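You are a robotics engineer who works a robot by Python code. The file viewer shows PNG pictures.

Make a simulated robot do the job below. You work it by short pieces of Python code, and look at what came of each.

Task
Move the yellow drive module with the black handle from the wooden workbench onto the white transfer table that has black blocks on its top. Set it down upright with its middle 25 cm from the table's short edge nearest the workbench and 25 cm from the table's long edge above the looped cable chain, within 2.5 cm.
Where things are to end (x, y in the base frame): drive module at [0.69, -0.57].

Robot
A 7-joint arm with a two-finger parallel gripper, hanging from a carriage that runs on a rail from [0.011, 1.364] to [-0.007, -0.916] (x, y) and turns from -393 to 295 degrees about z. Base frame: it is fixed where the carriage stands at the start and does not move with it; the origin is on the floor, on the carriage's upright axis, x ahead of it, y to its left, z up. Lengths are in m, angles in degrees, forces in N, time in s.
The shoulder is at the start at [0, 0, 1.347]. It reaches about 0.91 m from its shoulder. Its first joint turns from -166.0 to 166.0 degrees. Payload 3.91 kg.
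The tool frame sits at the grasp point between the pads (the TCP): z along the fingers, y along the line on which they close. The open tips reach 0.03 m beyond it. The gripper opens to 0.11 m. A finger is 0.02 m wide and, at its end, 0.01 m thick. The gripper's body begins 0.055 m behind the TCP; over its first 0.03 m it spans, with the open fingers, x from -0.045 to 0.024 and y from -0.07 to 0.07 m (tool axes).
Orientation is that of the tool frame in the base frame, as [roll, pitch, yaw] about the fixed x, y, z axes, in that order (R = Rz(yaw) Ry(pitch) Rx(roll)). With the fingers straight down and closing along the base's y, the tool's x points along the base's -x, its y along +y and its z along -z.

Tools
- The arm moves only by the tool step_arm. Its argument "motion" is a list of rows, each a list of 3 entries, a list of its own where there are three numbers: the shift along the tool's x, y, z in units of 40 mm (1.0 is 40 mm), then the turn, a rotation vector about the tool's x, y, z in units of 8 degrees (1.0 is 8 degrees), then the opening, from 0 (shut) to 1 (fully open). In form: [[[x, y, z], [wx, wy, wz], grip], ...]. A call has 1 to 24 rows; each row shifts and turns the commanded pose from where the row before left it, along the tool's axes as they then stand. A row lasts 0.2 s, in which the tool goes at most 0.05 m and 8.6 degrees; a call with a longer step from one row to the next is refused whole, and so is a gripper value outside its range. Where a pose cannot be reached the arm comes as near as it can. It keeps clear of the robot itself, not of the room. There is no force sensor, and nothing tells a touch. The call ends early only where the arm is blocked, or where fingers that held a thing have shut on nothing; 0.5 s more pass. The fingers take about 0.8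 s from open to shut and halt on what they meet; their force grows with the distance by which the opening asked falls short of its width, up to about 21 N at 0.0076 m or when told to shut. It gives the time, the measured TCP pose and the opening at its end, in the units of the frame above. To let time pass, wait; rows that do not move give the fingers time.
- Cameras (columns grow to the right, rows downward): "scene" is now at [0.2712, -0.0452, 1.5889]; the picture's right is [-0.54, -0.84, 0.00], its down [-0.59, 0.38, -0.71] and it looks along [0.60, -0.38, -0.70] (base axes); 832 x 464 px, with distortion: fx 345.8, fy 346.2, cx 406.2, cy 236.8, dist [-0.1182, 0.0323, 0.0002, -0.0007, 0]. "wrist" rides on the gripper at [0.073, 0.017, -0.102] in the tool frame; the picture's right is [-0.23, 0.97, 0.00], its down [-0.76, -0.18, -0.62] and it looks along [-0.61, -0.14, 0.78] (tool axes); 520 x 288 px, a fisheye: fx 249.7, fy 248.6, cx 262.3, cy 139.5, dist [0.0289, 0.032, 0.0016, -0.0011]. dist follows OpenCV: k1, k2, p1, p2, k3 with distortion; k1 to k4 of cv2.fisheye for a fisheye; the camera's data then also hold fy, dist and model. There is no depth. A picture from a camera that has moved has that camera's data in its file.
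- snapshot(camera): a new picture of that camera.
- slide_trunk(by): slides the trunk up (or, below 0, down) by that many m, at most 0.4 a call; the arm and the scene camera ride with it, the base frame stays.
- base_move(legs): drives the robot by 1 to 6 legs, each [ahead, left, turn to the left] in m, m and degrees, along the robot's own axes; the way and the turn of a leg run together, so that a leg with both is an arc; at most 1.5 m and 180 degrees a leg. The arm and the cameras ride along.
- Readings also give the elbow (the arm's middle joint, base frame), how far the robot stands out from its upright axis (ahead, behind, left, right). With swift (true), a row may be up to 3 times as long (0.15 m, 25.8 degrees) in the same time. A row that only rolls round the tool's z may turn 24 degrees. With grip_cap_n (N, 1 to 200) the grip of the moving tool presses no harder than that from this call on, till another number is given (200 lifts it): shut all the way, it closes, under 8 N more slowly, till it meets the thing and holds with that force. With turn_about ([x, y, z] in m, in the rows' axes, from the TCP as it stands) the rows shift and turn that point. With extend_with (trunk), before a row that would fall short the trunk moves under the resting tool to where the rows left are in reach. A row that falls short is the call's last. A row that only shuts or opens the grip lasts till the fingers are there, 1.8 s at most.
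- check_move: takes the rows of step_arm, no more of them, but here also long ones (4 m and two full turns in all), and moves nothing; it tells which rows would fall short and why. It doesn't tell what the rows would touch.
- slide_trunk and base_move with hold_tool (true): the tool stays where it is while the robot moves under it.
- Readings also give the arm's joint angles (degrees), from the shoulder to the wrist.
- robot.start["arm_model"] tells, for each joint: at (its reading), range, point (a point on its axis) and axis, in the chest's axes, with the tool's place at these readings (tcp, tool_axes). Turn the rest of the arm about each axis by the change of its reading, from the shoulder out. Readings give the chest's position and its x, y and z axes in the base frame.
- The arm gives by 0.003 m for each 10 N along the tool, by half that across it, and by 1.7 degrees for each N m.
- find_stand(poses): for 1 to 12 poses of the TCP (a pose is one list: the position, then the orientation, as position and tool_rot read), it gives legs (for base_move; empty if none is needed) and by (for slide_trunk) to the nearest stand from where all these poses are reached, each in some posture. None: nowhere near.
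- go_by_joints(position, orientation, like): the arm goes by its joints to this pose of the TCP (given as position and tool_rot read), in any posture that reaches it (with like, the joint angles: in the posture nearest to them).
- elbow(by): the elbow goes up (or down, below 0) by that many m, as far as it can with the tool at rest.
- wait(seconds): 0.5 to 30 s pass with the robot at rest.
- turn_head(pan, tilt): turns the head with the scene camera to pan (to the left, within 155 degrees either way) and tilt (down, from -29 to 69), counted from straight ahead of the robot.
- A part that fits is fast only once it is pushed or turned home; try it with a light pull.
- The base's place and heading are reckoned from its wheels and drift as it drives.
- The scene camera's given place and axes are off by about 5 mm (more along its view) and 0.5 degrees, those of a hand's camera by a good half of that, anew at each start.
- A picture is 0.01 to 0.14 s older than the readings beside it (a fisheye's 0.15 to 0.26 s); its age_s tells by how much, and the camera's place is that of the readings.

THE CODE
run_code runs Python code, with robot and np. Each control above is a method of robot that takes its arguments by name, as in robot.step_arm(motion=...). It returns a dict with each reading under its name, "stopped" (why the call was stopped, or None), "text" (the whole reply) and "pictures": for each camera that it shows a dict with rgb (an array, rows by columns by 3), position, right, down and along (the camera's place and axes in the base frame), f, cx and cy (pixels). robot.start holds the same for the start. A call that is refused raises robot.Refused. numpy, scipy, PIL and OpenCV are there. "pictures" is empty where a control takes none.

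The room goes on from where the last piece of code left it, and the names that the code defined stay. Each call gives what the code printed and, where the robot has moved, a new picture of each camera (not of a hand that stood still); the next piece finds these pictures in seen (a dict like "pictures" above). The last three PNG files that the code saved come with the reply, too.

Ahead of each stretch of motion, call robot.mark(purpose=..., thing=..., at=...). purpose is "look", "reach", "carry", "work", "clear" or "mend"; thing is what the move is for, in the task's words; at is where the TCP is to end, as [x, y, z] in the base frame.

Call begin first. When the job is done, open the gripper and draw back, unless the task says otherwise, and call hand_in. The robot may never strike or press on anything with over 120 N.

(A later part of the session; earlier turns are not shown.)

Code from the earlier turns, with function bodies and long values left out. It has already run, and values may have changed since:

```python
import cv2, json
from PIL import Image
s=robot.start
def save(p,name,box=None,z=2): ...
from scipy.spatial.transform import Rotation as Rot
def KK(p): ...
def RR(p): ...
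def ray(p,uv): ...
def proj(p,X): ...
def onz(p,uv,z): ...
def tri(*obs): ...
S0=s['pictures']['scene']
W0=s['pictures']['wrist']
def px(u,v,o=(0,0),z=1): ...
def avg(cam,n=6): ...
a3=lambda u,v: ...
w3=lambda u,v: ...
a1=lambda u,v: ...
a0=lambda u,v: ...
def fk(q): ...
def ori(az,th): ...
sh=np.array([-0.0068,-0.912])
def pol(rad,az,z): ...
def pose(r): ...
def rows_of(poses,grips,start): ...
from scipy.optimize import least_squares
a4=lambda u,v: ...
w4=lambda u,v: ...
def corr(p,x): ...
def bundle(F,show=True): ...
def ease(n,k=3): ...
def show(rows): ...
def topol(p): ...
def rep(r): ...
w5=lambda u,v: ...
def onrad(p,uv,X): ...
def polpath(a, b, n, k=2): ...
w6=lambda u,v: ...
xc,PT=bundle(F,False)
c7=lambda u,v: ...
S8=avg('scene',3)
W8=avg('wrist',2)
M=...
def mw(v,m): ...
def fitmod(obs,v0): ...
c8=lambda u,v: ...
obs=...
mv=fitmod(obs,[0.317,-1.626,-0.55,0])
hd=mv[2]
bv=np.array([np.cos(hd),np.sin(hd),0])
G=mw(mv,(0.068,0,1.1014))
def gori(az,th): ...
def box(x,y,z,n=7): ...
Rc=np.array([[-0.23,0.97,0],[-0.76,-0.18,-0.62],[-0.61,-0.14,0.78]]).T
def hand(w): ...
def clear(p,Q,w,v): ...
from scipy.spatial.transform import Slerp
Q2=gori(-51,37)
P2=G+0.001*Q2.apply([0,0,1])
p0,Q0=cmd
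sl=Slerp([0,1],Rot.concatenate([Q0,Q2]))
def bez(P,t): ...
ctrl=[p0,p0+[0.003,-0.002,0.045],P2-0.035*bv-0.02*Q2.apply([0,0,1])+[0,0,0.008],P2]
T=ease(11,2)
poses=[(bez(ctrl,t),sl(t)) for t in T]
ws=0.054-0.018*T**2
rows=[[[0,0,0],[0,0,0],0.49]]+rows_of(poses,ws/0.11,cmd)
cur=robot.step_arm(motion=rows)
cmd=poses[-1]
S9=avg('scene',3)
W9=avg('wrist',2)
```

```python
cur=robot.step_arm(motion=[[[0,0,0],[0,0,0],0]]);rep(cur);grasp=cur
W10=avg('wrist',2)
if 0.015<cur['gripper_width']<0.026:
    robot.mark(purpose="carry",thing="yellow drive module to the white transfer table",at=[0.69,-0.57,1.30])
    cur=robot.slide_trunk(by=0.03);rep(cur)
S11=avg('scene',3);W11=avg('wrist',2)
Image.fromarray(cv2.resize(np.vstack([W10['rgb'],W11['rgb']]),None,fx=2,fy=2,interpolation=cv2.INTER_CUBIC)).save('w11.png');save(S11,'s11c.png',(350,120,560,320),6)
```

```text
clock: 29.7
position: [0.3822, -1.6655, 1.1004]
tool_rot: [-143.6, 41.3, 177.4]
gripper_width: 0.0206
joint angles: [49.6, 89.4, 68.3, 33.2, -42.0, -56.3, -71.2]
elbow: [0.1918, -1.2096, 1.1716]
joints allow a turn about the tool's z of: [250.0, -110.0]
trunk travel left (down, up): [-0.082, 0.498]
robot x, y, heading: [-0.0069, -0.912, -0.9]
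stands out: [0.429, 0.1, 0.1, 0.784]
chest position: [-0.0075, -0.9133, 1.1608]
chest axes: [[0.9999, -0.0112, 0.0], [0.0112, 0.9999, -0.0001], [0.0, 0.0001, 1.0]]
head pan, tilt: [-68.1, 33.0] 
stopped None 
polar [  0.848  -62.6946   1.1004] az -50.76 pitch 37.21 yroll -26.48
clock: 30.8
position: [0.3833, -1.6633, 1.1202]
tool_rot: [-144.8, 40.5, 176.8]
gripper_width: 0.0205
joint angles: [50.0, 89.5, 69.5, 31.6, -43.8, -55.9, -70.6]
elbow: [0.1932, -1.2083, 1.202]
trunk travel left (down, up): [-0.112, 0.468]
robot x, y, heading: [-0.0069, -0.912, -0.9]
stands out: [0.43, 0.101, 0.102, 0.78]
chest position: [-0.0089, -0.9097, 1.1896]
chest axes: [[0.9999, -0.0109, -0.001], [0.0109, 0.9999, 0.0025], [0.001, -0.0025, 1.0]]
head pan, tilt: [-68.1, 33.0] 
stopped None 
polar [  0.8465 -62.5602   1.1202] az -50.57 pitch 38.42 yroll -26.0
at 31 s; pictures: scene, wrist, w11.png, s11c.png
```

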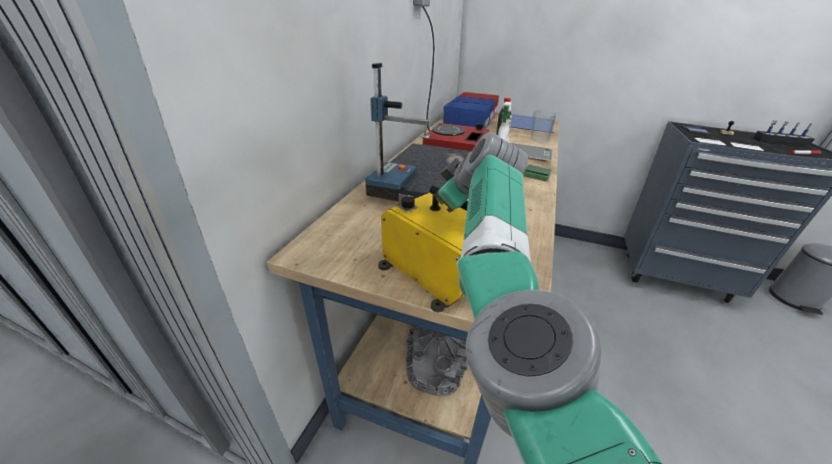

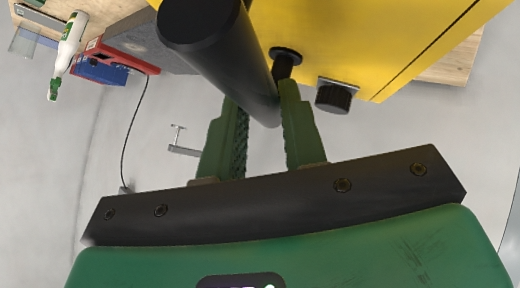

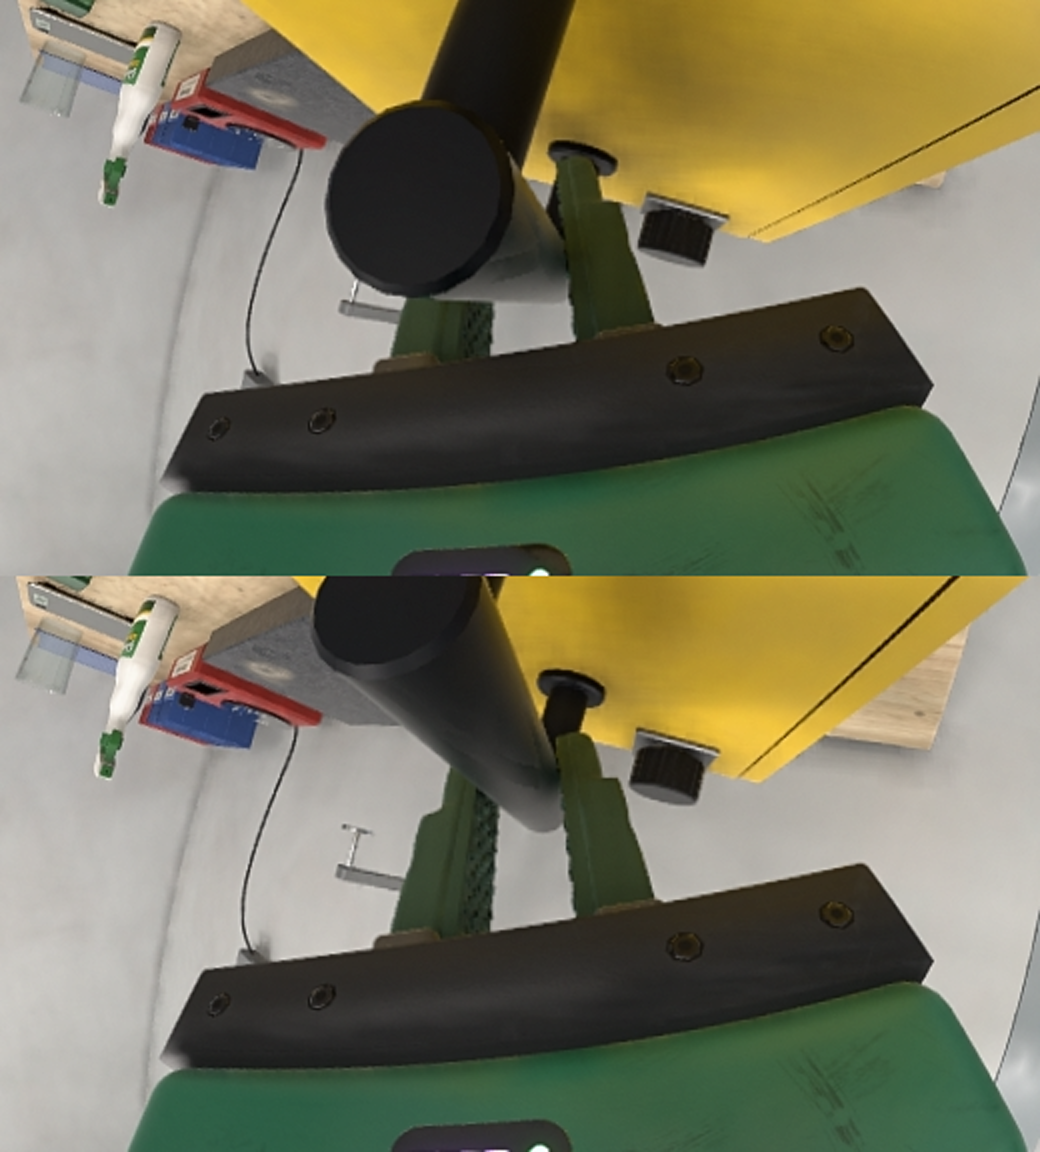

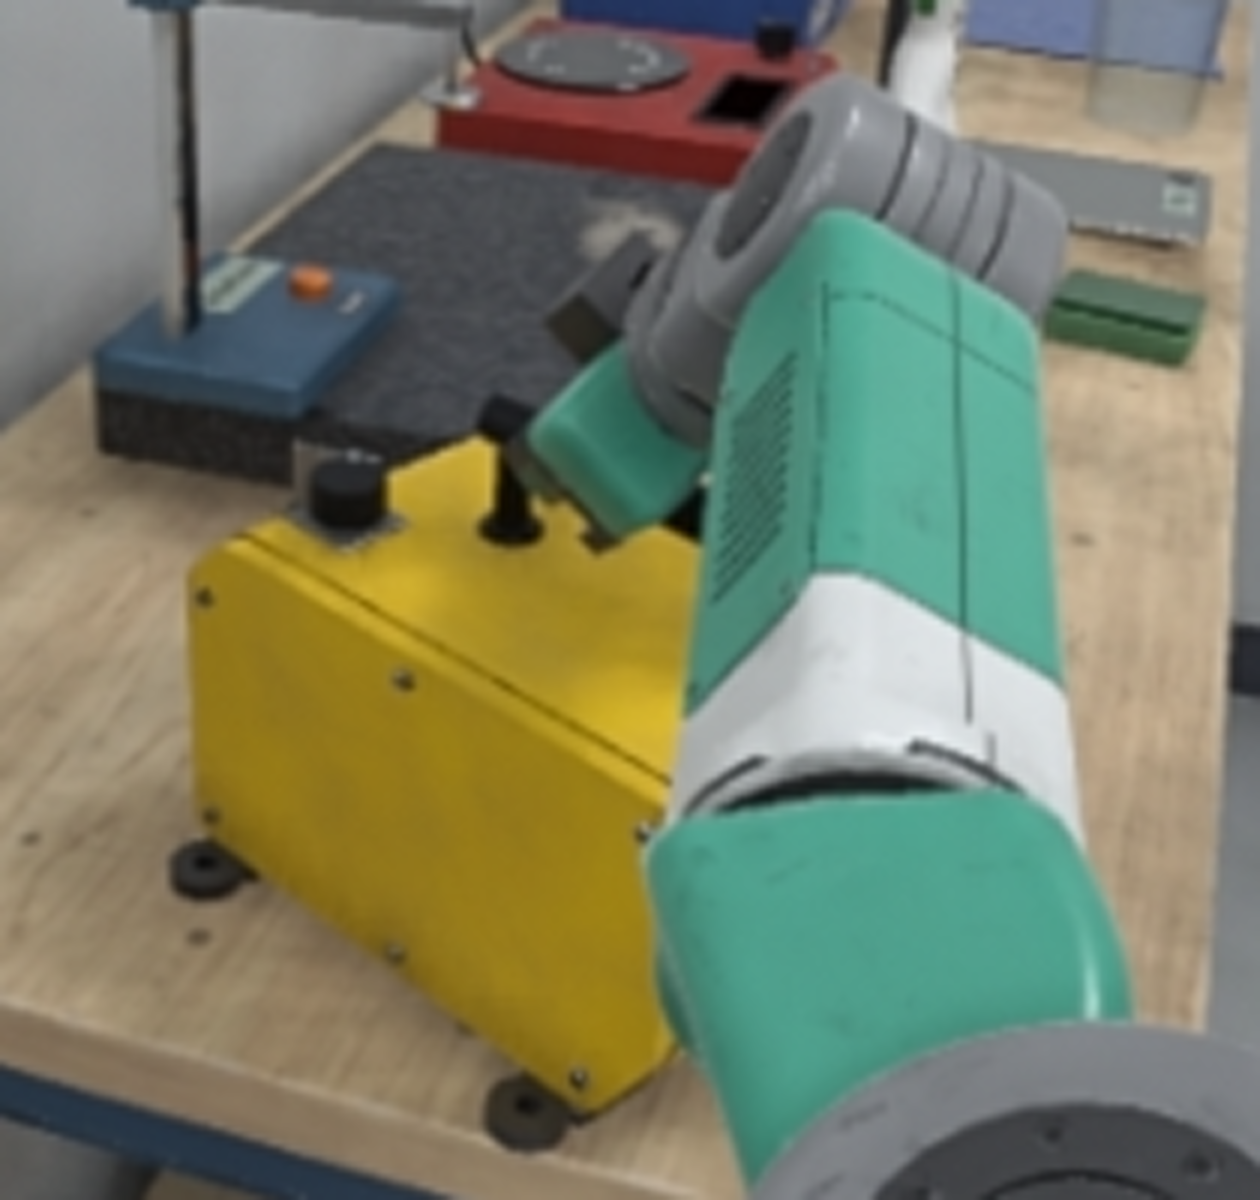

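```python
c9=lambda u,v:px(u,v,(350,120),6)
M['sl3']=(0.196,0.091,1.03)
obs9=[('fl',S9,c9(513,1059),.7),('rl',S9,c9(191,816),.7),('postF',S9,c9(500,470),.7),('sl1',S9,c9(631,771),.7),('sl2',S9,c9(386,619),.7)]
obs11=[('fl',S11,c9(528,1104),.7),('rl',S11,c9(207,862),.7),('postF',S11,c9(511,528),.7),('sl1',S11,c9(645,833),.7),('sl2',S11,c9(403,679),.7)]
mv9=fitmod(obs9+[('barN',W10,px(414,197,z=2),3),('postF',W10,px(583,159,z=2),1)],mv)
mv11=fitmod(obs11+[('barN',W11,px(396,597-576,z=2),4),('postF',W11,px(571,689-576,z=2),1)],mv)
for v,r_ in ((mv9,grasp),(mv11,cur)):
    p,Q=pose(r_);print('TCP in module',Rot.from_rotvec([0,0,-v[2]]).apply(p-[v[0],v[1],v[3]]))
# overlay hand model on the start picture
def overlay(P,r_,w,name,bx,z):
    p,Q=pose(r_);im=cv2.resize(P['rgb'][bx[1]:bx[3],bx[0]:bx[2]],None,fx=z,fy=z,interpolation=cv2.INTER_CUBIC).copy()
    def cub(x,y,zz,col,T=lambda a:a):
        C=np.array([[a,b,c] for a in x for b in y for c in zz])
        for i in range(8):
            for j in range(i):
                if bin(i^j).count('1')==1:
                    L=T(np.linspace(C[i],C[j],8));u=(proj(corr(P,xc),Q.apply(L)+p)-bx[:2]+.5)*z
                    cv2.polylines(im,[u.round().astype(np.int32)],False,col,1)
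    cub((-.01,.01),(w/2,w/2+.01),(-.055,.03),(255,0,0));cub((-.01,.01),(-w/2,-w/2-.01),(-.055,.03),(255,0,0))
    if P['model']=='radial':
        cub((-.024,.024),(-.06,.06),(-.1,-.055),(0,0,255));cub((-.021,.021),(-.021,.021),(-.023,0),(255,255,0),lambda a:a@Rc.T+[.073,.017,-.102])
    Image.fromarray(im).save(name)
S0b=dict(S0);S0b['stand']=1;W0b=dict(W0);W0b['stand']=1
overlay(S0b,s,0.1104,'o1.png',(60,30,400,350),4)
overlay(W0b,s,0.1104,'o2.png',(60,40,500,260),3)
```

```text
fit [ 0.3228 -1.6327] -28.13 -0.0003 res [-0.8  0.7 -1.6  0.5  1.1  0.1  0.9 -0.1 -0.2  0.8  0.5 -1.  -1.2  1.7]
fit [ 0.3181 -1.6372] -27.57 0.0007 res [-0.8  0.4 -1.3  0.1  1.1 -0.5  0.8 -0.9 -0.2  0.2  0.3 -0.3 -0.1 -0.2]
TCP in module [ 0.0679 -0.0009  1.1007]
TCP in module [0.0699 0.0071 1.1195]
at 31 s; pictures: o1.png, o2.png
```

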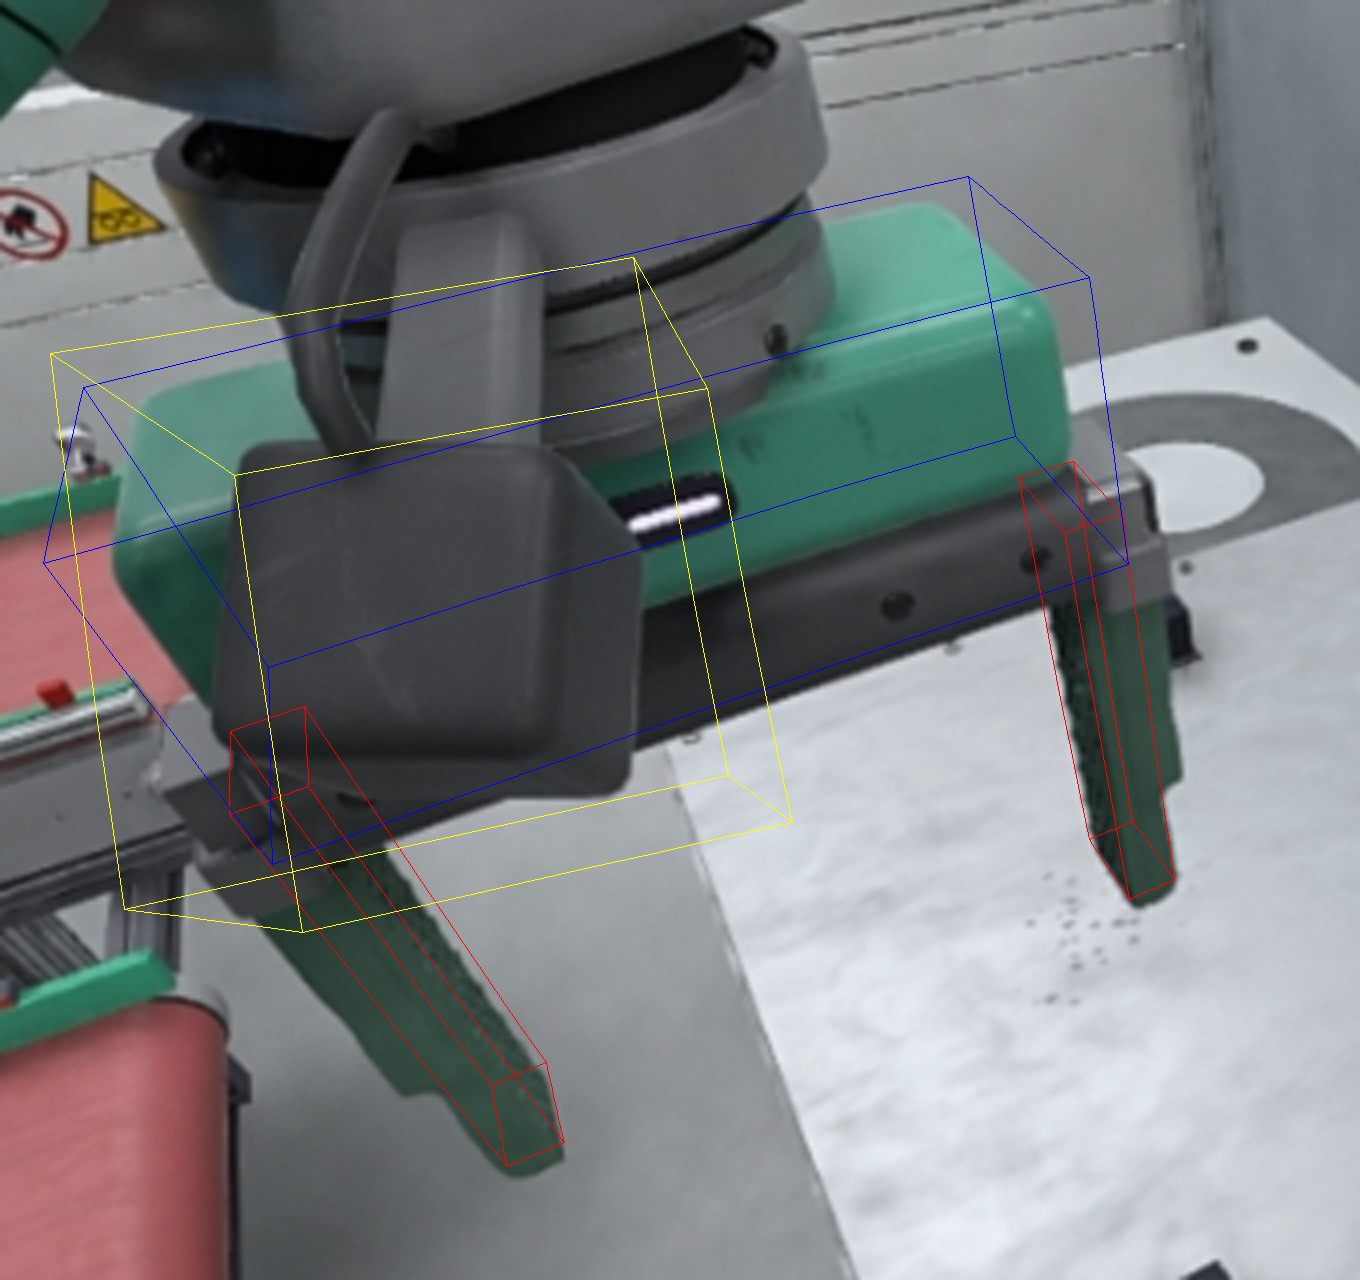

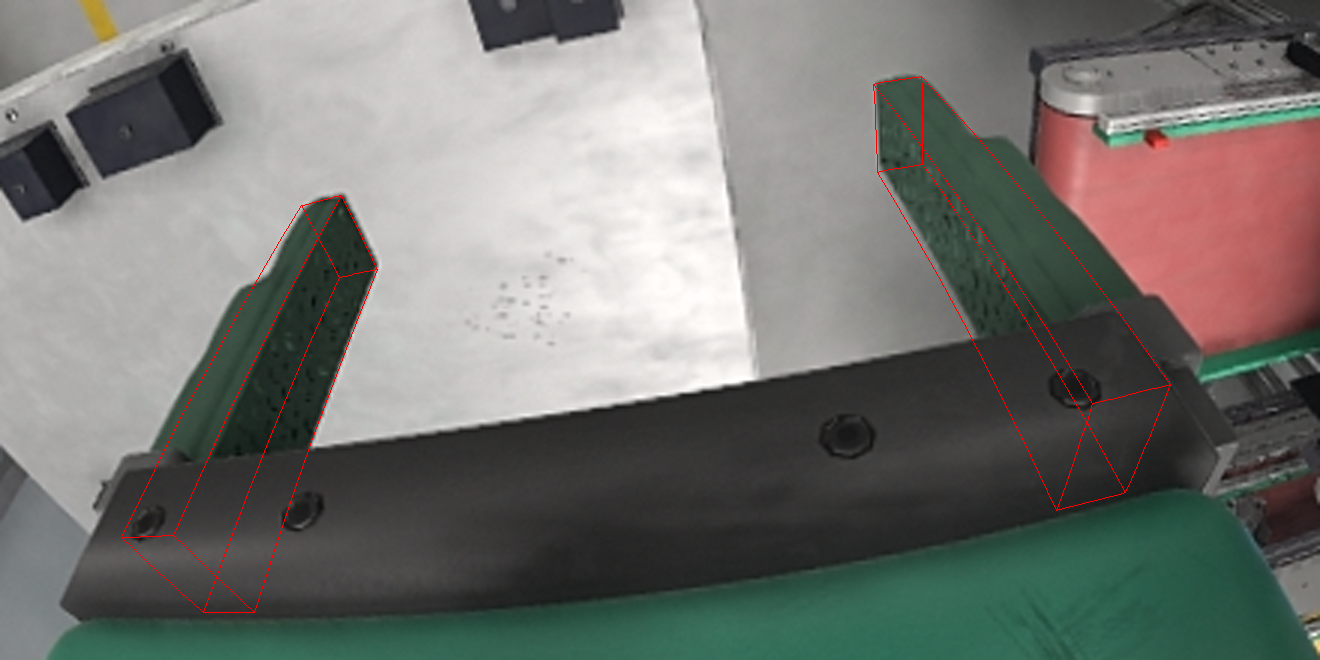

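```python
def hand(w):
    f=np.vstack([box((-.01,.01),(w/2,w/2+.0105),(-.055,.03),9),box((-.01,.01),(w/2,w/2+.019),(-.055,.007),7)])
    return {'fL':f,'fR':f*[1,-1,1],'rail':np.vstack([box((-.024,.024),(-.06,.06),(-.1,-.055)),box((-.048,0),(-.02,.02),(-.1,-.055),4)]),
     'cam':box((-.016,.016),(-.016,.016),(-.028,.002))@Rc.T+[.073,.017,-.102]}
mv=mv11.copy();mv[3]=0
hd=mv[2];bv=np.array([np.cos(hd),np.sin(hd),0]);lv=np.array([-bv[1],bv[0],0]);ez=np.array([0,0,1.])
G=mw(mv,(0.068,0,1.1014));print(G,topol(G))
def gp(gam,phi):
    g,f=np.radians([gam,phi]);n=np.cos(f)*ez+np.sin(f)*lv;y=np.cos(f)*lv-np.sin(f)*ez;z=np.cos(g)*bv-np.sin(g)*n
    return Rot.from_matrix(np.stack([np.cross(y,z),y,z],1))
for gam,phi in [(55,58),(60,58),(60,62),(63,60),(65,62),(65,66)]:
    Q=gp(gam,phi);P=G-0.002*Q.apply([0,1,0]);wr=P-0.205*Q.apply([0,0,1])
    print(gam,phi,round(np.linalg.norm(wr-[*sh,1.19]),3),clear(P,Q,0.033,mv))
Q3=gp(62,61);P3=G-0.0015*Q3.apply([0,1,0])
bias=np.array([0.0005,0.0009,0.002]) # commanded minus measured, unloaded
p0,Q0=cmd[0]+[0,0,0.03]-bias,cmd[1]
sl=Slerp([0,1],Rot.concatenate([Q0,Q3]))
ctrl=[p0,G+0.018*lv+0.016*ez-0.006*bv,P3]
T=ease(10,2);poses=[(bez(ctrl,t),sl(t)) for t in T];ws=0.046-0.013*T
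print(clear(p0,Q0,0.046,mv))
for (p,Q),w in zip(poses,ws):
    wr=p-0.205*Q.apply([0,0,1]);print(p,round(np.linalg.norm(wr-[*sh,1.19]),3),round(w,3),clear(p,Q,w,mv))
rows=[[[0,0,0],[0,0,0],0.046/0.11]]+rows_of(poses,ws/0.11,(p0,Q0));show(rows)
print(robot.check_move(motion=rows)['text'])
```

```text
[ 0.3783 -1.6687  1.1014] (np.float64(0.8490600638863004), np.float64(-63.02460102472596), np.float64(1.1014))
55 58 0.673 {'fL': (7, 4), 'fR': (44, 8), 'rail': (11, 21), 'cam': (31, 48)}
60 58 0.682 {'fL': (6, 4), 'fR': (43, 8), 'rail': (14, 25), 'cam': (36, 50)}
60 62 0.679 {'fL': (7, 4), 'fR': (46, 8), 'rail': (9, 25), 'cam': (33, 50)}
63 60 0.686 {'fL': (7, 4), 'fR': (44, 8), 'rail': (13, 27), 'cam': (37, 51)}
65 62 0.689 {'fL': (7, 4), 'fR': (45, 8), 'rail': (11, 29), 'cam': (37, 53)}
65 66 0.686 {'fL': (8, 4), 'fR': (48, 8), 'rail': (7, 29), 'cam': (33, 53)}
{'fL': (33, 3), 'fR': (59, 22), 'rail': (63, 37), 'cam': (59, 48)}
[ 0.3819 -1.6645  1.1294] 0.689 0.045 {'fL': (32, 3), 'fR': (58, 21), 'rail': (61, 37), 'cam': (58, 49)}
[ 0.3818 -1.6623  1.1272] 0.685 0.044 {'fL': (29, 4), 'fR': (57, 19), 'rail': (57, 37), 'cam': (57, 51)}
[ 0.3815 -1.66    1.1238] 0.68 0.043 {'fL': (25, 5), 'fR': (55, 17), 'rail': (51, 38), 'cam': (54, 53)}
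[ 0.3811 -1.6588  1.1204] 0.676 0.041 {'fL': (21, 5), 'fR': (54, 14), 'rail': (44, 37), 'cam': (52, 55)}
[ 0.3807 -1.6587  1.117 ] 0.674 0.04 {'fL': (17, 4), 'fR': (52, 13), 'rail': (38, 36), 'cam': (49, 56)}
[ 0.3801 -1.6597  1.1135] 0.674 0.038 {'fL': (14, 5), 'fR': (50, 11), 'rail': (31, 35), 'cam': (46, 56)}
[ 0.3795 -1.6618  1.11  ] 0.675 0.036 {'fL': (11, 4), 'fR': (48, 10), 'rail': (24, 33), 'cam': (42, 55)}
[ 0.3788 -1.665   1.1064] 0.679 0.035 {'fL': (9, 4), 'fR': (46, 9), 'rail': (18, 30), 'cam': (39, 54)}
[ 0.3783 -1.6678  1.1039] 0.681 0.034 {'fL': (7, 4), 'fR': (45, 8), 'rail': (13, 28), 'cam': (36, 52)}
[ 0.378  -1.6693  1.1027] 0.683 0.033 {'fL': (6, 4), 'fR': (45, 7), 'rail': (11, 27), 'cam': (35, 51)}
11 rows; max step 0.004864508262819026 max turn 4.858342200620714
every row is in reach
at 31 s; pictures: scene, wrist
```

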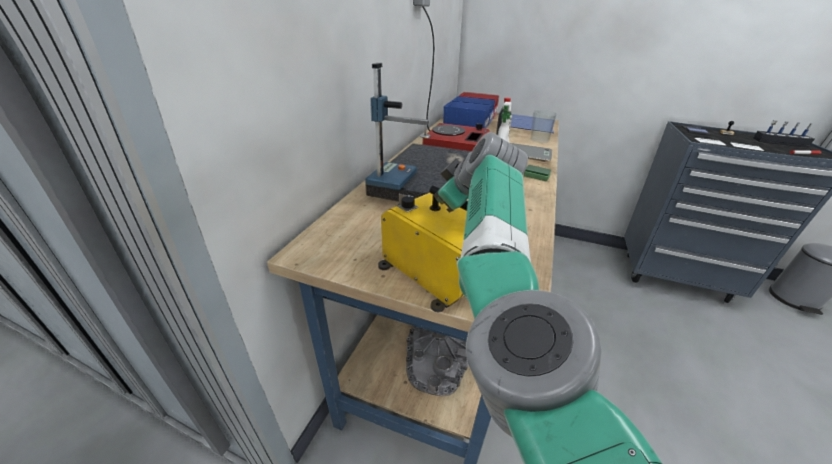

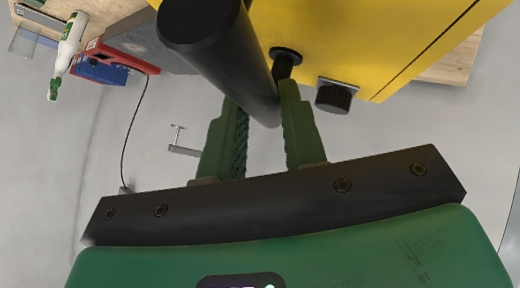

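```python
robot.mark(purpose="mend",thing="drive module's black handle: grip anew with one finger under the bar",at=P3.tolist())
cur=robot.step_arm(motion=rows);cmd=poses[-1];rep(cur);print('cmd',cmd[0])
S12=avg('scene',3);W12=avg('wrist',2);save(W12,'w12.png',z=3);save(S12,'s12c.png',(350,120,560,320),6)
for k in ('postN','postF','barN'): print(k,proj(corr(W12,xc),mw(mv,M[k]))*3+1)
```

```text
clock: 33.7
position: [0.3805, -1.6713, 1.1036]
tool_rot: [-116.3, 13.1, 177.6]
gripper_width: 0.0335
joint angles: [41.5, 77.2, 49.7, 39.5, -69.3, -41.2, -54.6]
elbow: [0.2371, -1.1711, 1.1345]
joints allow a turn about the tool's z of: [230.0, -120.0]
trunk travel left (down, up): [-0.112, 0.468]
robot x, y, heading: [-0.0069, -0.912, -0.9]
stands out: [0.438, 0.1, 0.1, 0.792]
chest position: [-0.0072, -0.9119, 1.1905]
chest axes: [[0.9999, -0.0111, 0.0], [0.0111, 0.9999, -0.0001], [0.0, 0.0001, 1.0]]
head pan, tilt: [-68.1, 33.0] 
stopped None 
polar [  0.8524 -62.975    1.1036] az -86.01 pitch 25.57 yroll -60.83
cmd [ 0.378  -1.6693  1.1027]
postN [[ 997.1615 -121.519 ]]
postF [[977.4413 357.3285]]
barN [[631.1105 -15.6595]]
at 34 s; pictures: scene, wrist, w12.png, s12c.png
```

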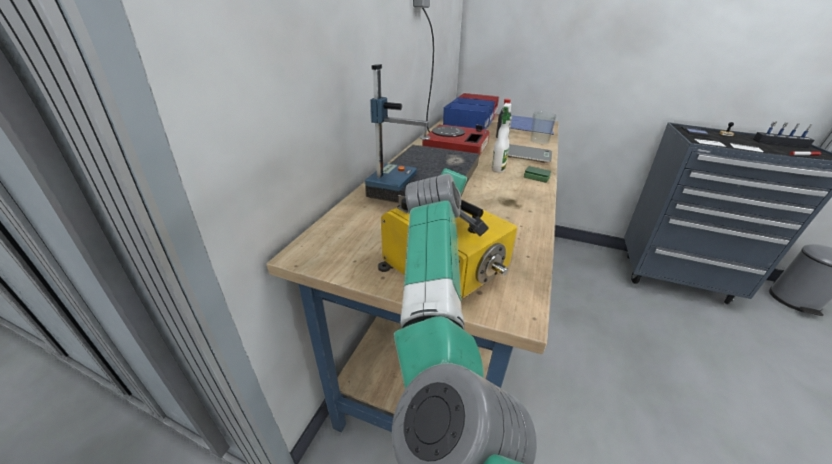

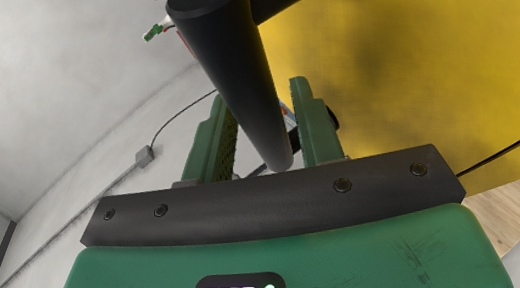

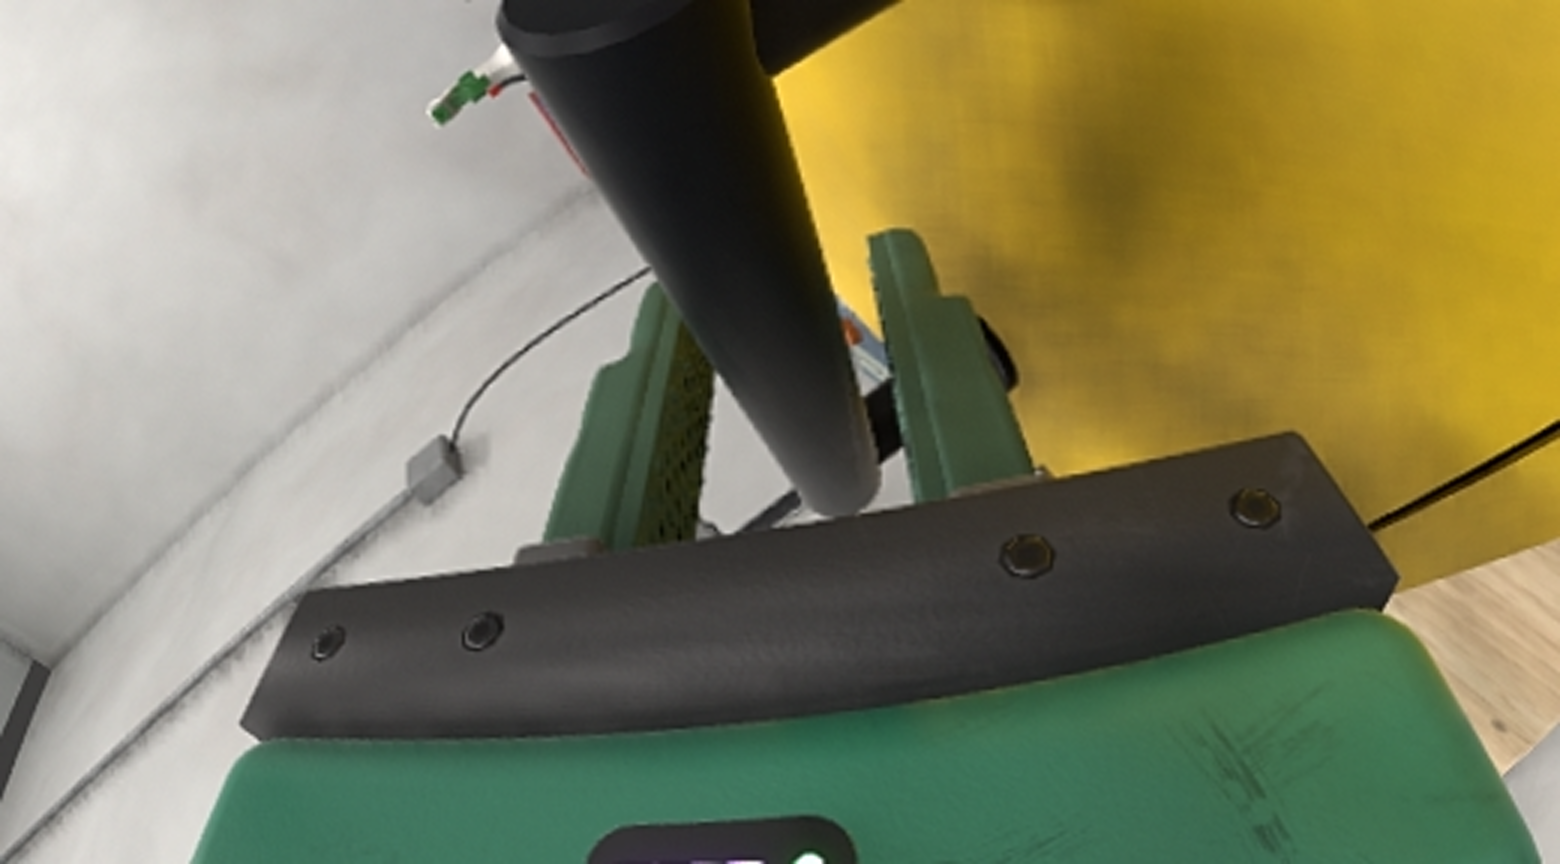

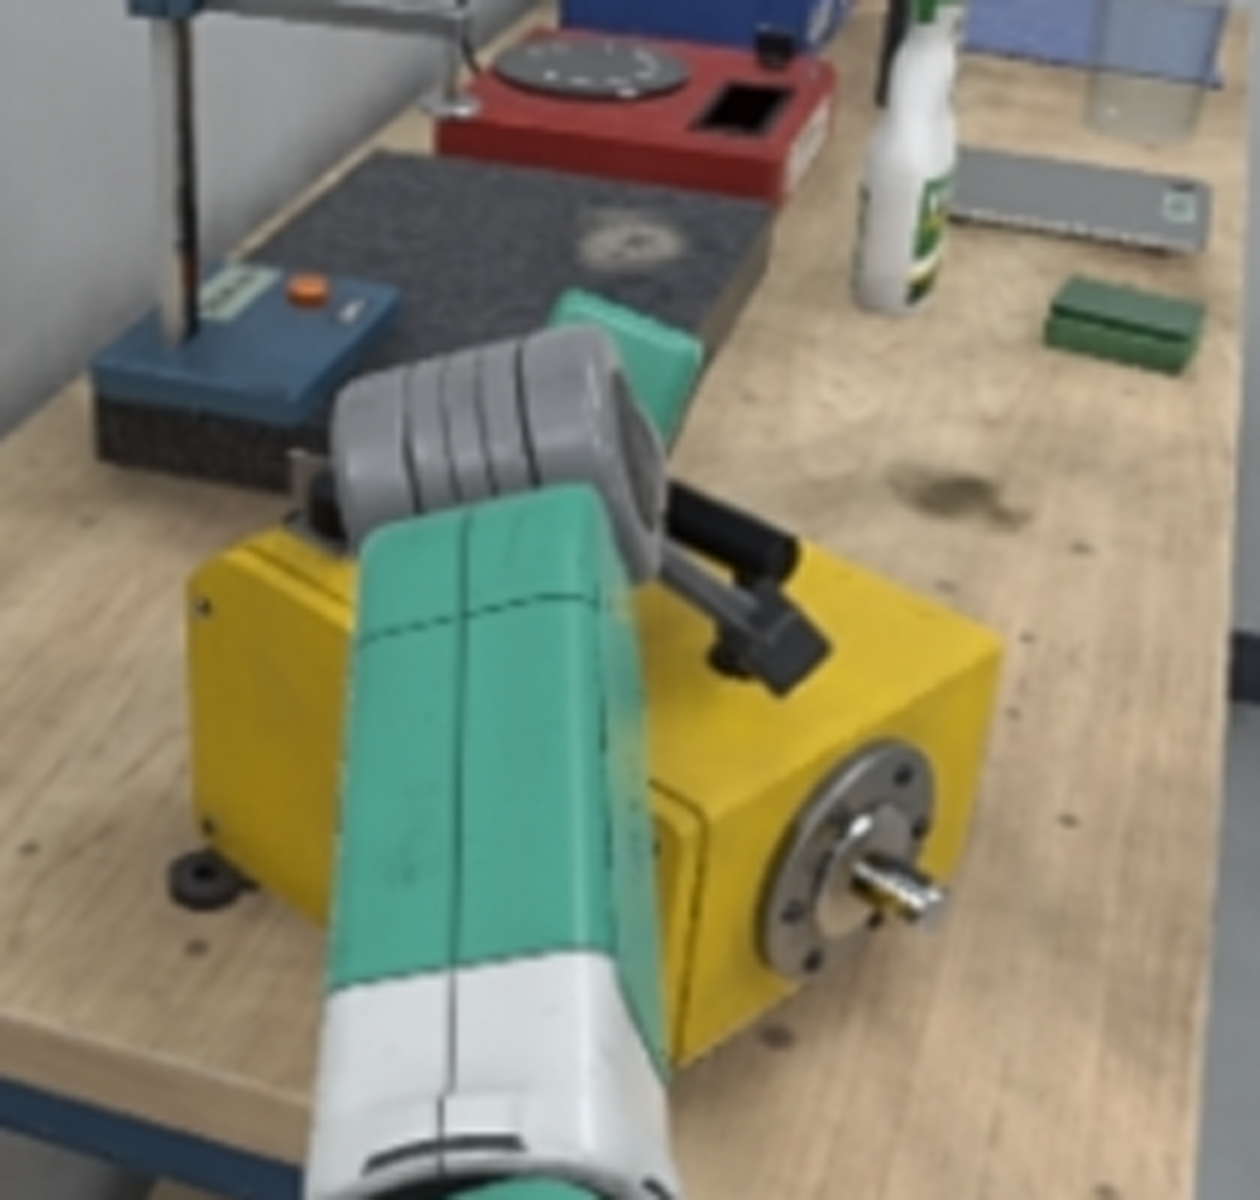

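```python
cur=robot.step_arm(motion=[[[0,0,0],[0,0,0],0]]);rep(cur);grasp=cur
W13=avg('wrist',2)
if 0.015<cur['gripper_width']<0.026:
    robot.mark(purpose="carry",thing="yellow drive module to the white transfer table",at=[0.69,-0.57,1.30])
    cur=robot.slide_trunk(by=0.03);rep(cur)
S14=avg('scene',3);W14=avg('wrist',2)
def two(A,B,name): Image.fromarray(cv2.resize(np.vstack([A['rgb'],B['rgb']]),None,fx=2,fy=2,interpolation=cv2.INTER_CUBIC)).save(name)
two(W13,W14,'w14.png');save(S14,'s14c.png',(350,120,560,320),6)
```

```text
clock: 34.3
position: [0.3809, -1.6708, 1.1031]
tool_rot: [-116.2, 13.0, 177.5]
gripper_width: 0.0207
joint angles: [41.4, 77.1, 49.7, 39.7, -69.4, -41.1, -54.3]
elbow: [0.2374, -1.1699, 1.1374]
joints allow a turn about the tool's z of: [230.0, -120.0]
trunk travel left (down, up): [-0.112, 0.468]
robot x, y, heading: [-0.0069, -0.912, -0.9]
stands out: [0.438, 0.1, 0.1, 0.789]
chest position: [-0.0072, -0.9117, 1.1905]
chest axes: [[0.9999, -0.0111, 0.0], [0.0111, 0.9999, 0.0001], [0.0, -0.0001, 1.0]]
head pan, tilt: [-68.1, 33.0] 
stopped None 
polar [  0.8521 -62.9358   1.1031] az -86.18 pitch 25.48 yroll -60.96
clock: 35.4
position: [0.3791, -1.6689, 1.1353]
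tool_rot: [-116.0, 12.8, 177.7]
gripper_width: 0.087
joint angles: [40.9, 77.6, 51.5, 40.0, -70.7, -40.4, -55.2]
elbow: [0.2384, -1.1685, 1.1709]
trunk travel left (down, up): [-0.142, 0.438]
robot x, y, heading: [-0.0069, -0.912, -0.9]
stands out: [0.437, 0.1, 0.1, 0.803]
chest position: [-0.0076, -0.9126, 1.2213]
chest axes: [[0.9999, -0.0112, -0.0003], [0.0112, 0.9999, 0.0002], [0.0003, -0.0002, 1.0]]
head pan, tilt: [-68.1, 32.9] 
stopped None 
polar [  0.8496 -62.9856   1.1353] az -86.13 pitch 25.31 yroll -61.22
at 36 s; pictures: scene, wrist, w14.png, s14c.png
```

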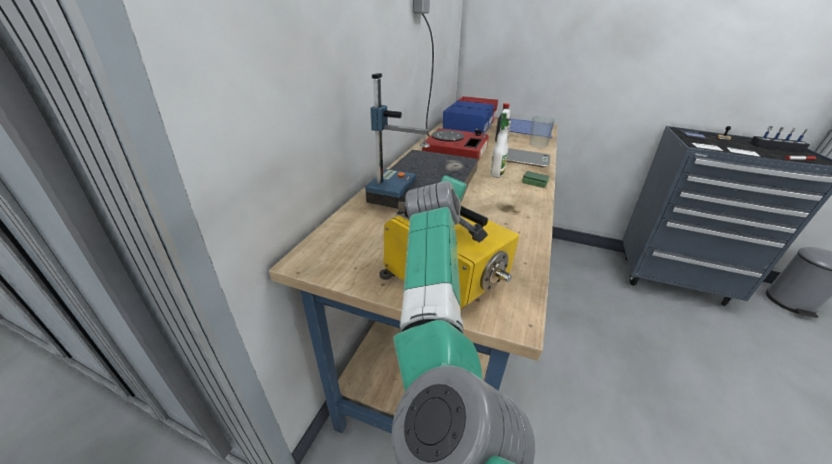

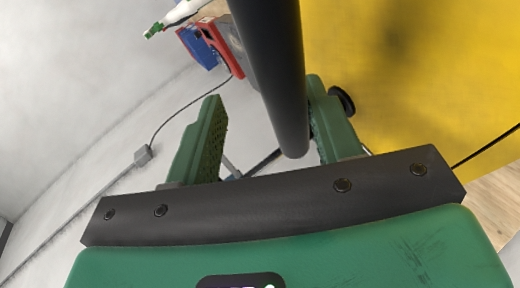

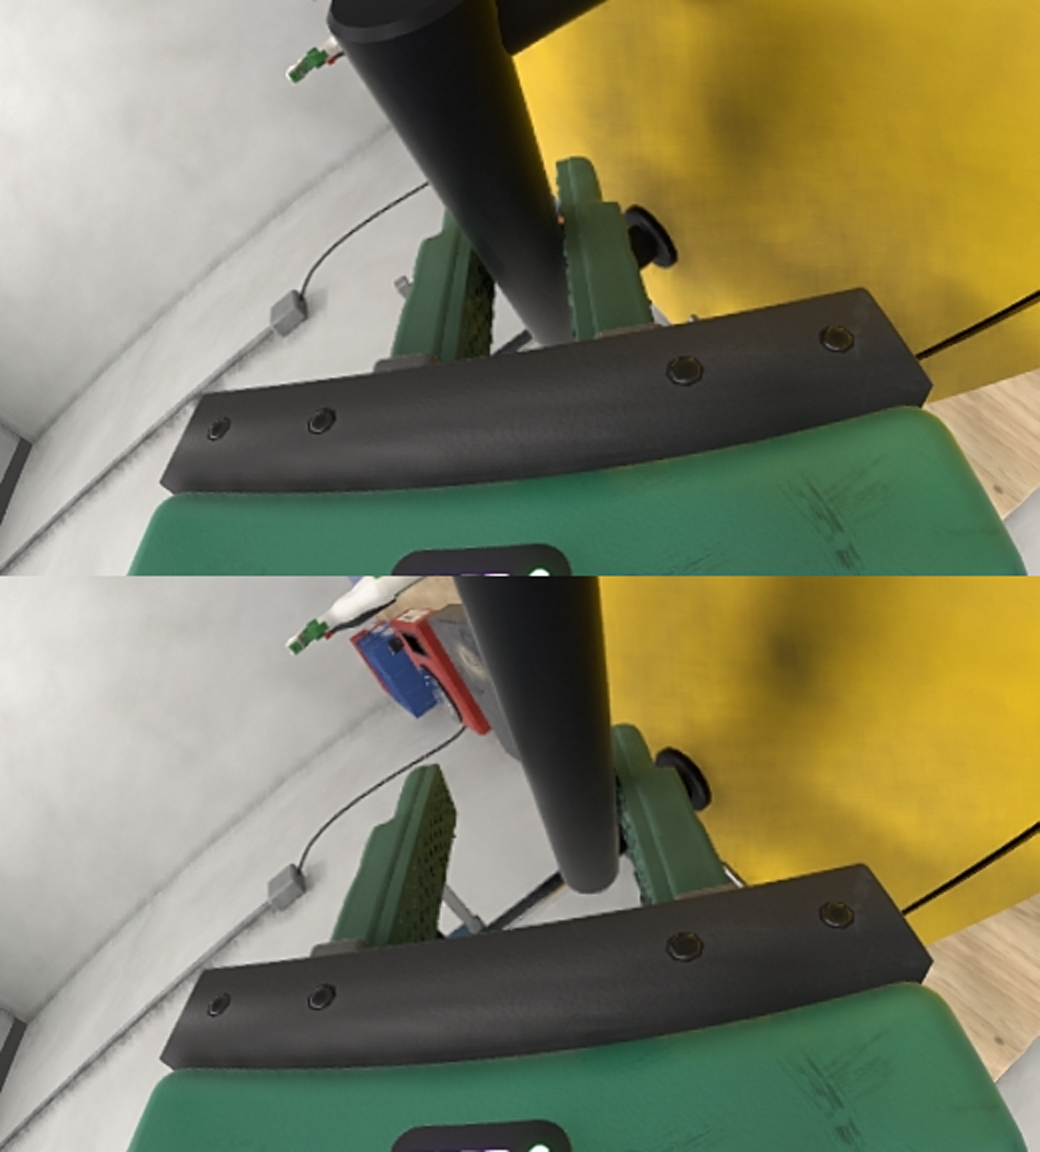

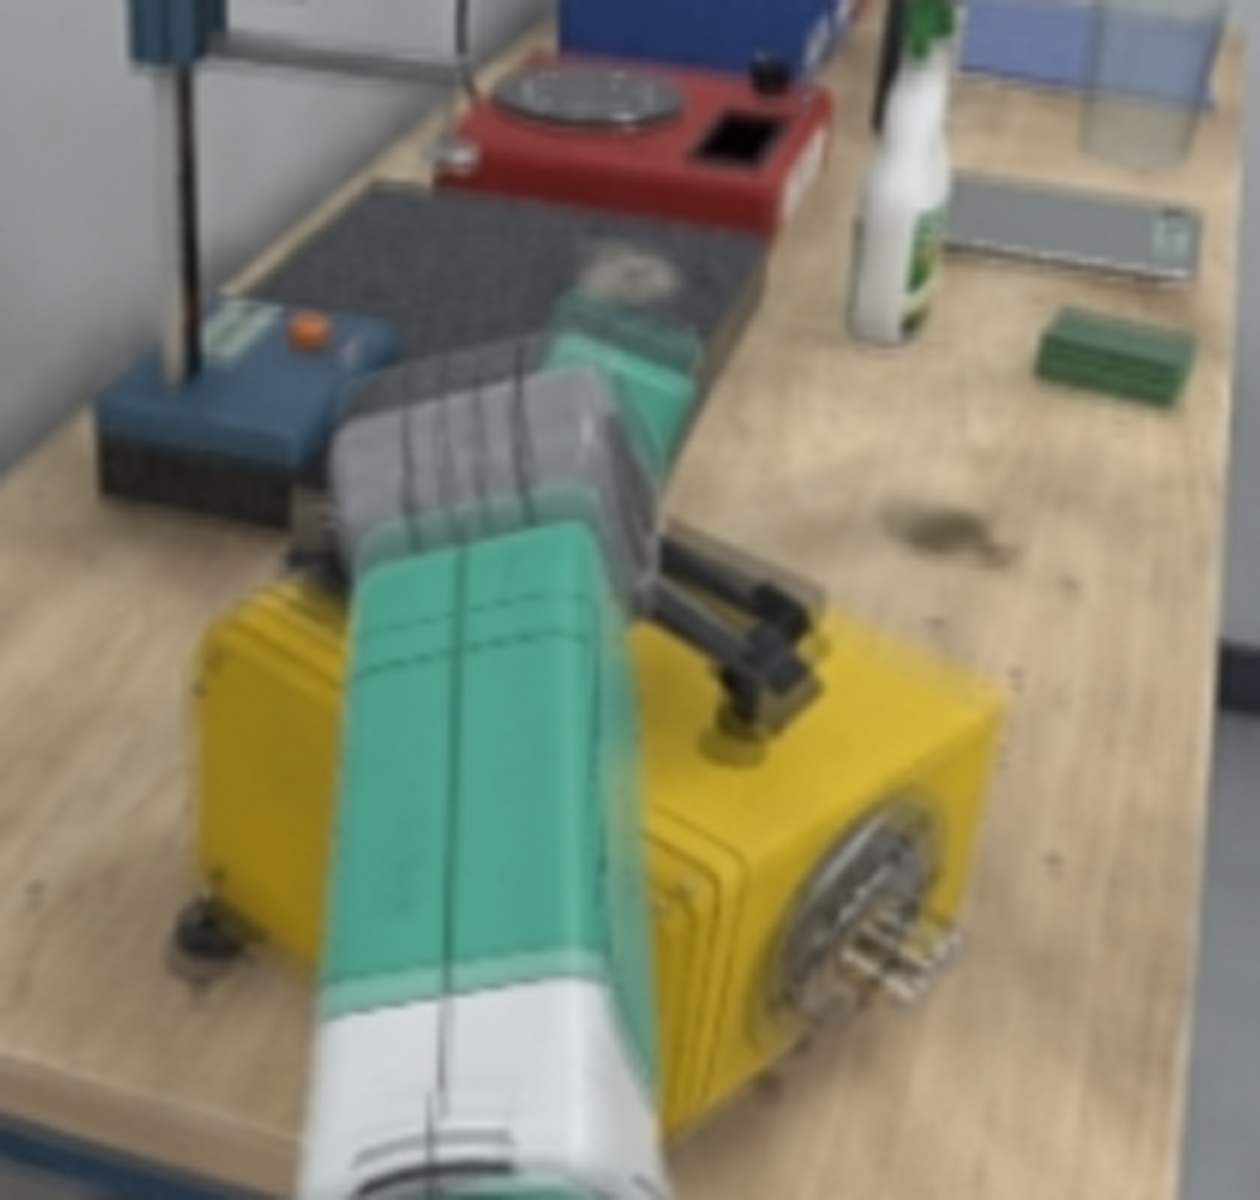

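```python
r=robot.snapshot(camera='scene');print(r.keys());print(r['text'])
S15=avg('scene',3);W15=avg('wrist',2)
print(W13['position'],W15['position'],W13['along'],W15['along'],S12['position'],S15['position'])
save(W15,'w15.png',z=3);save(S15,'s15c.png',(350,140,560,340),6)
```

```text
dict_keys(['stopped', 'text', 'taken', 'pictures'])
taken
[ 0.3058 -1.5683  1.1139] [ 0.3027 -1.5639  1.1289] [ 0.6074 -0.7912 -0.0724] [ 0.6068 -0.7897 -0.0905] [ 0.2261 -1.0007  1.4501] [ 0.2245 -0.9983  1.479 ]
at 36 s; pictures: w15.png, s15c.png
```

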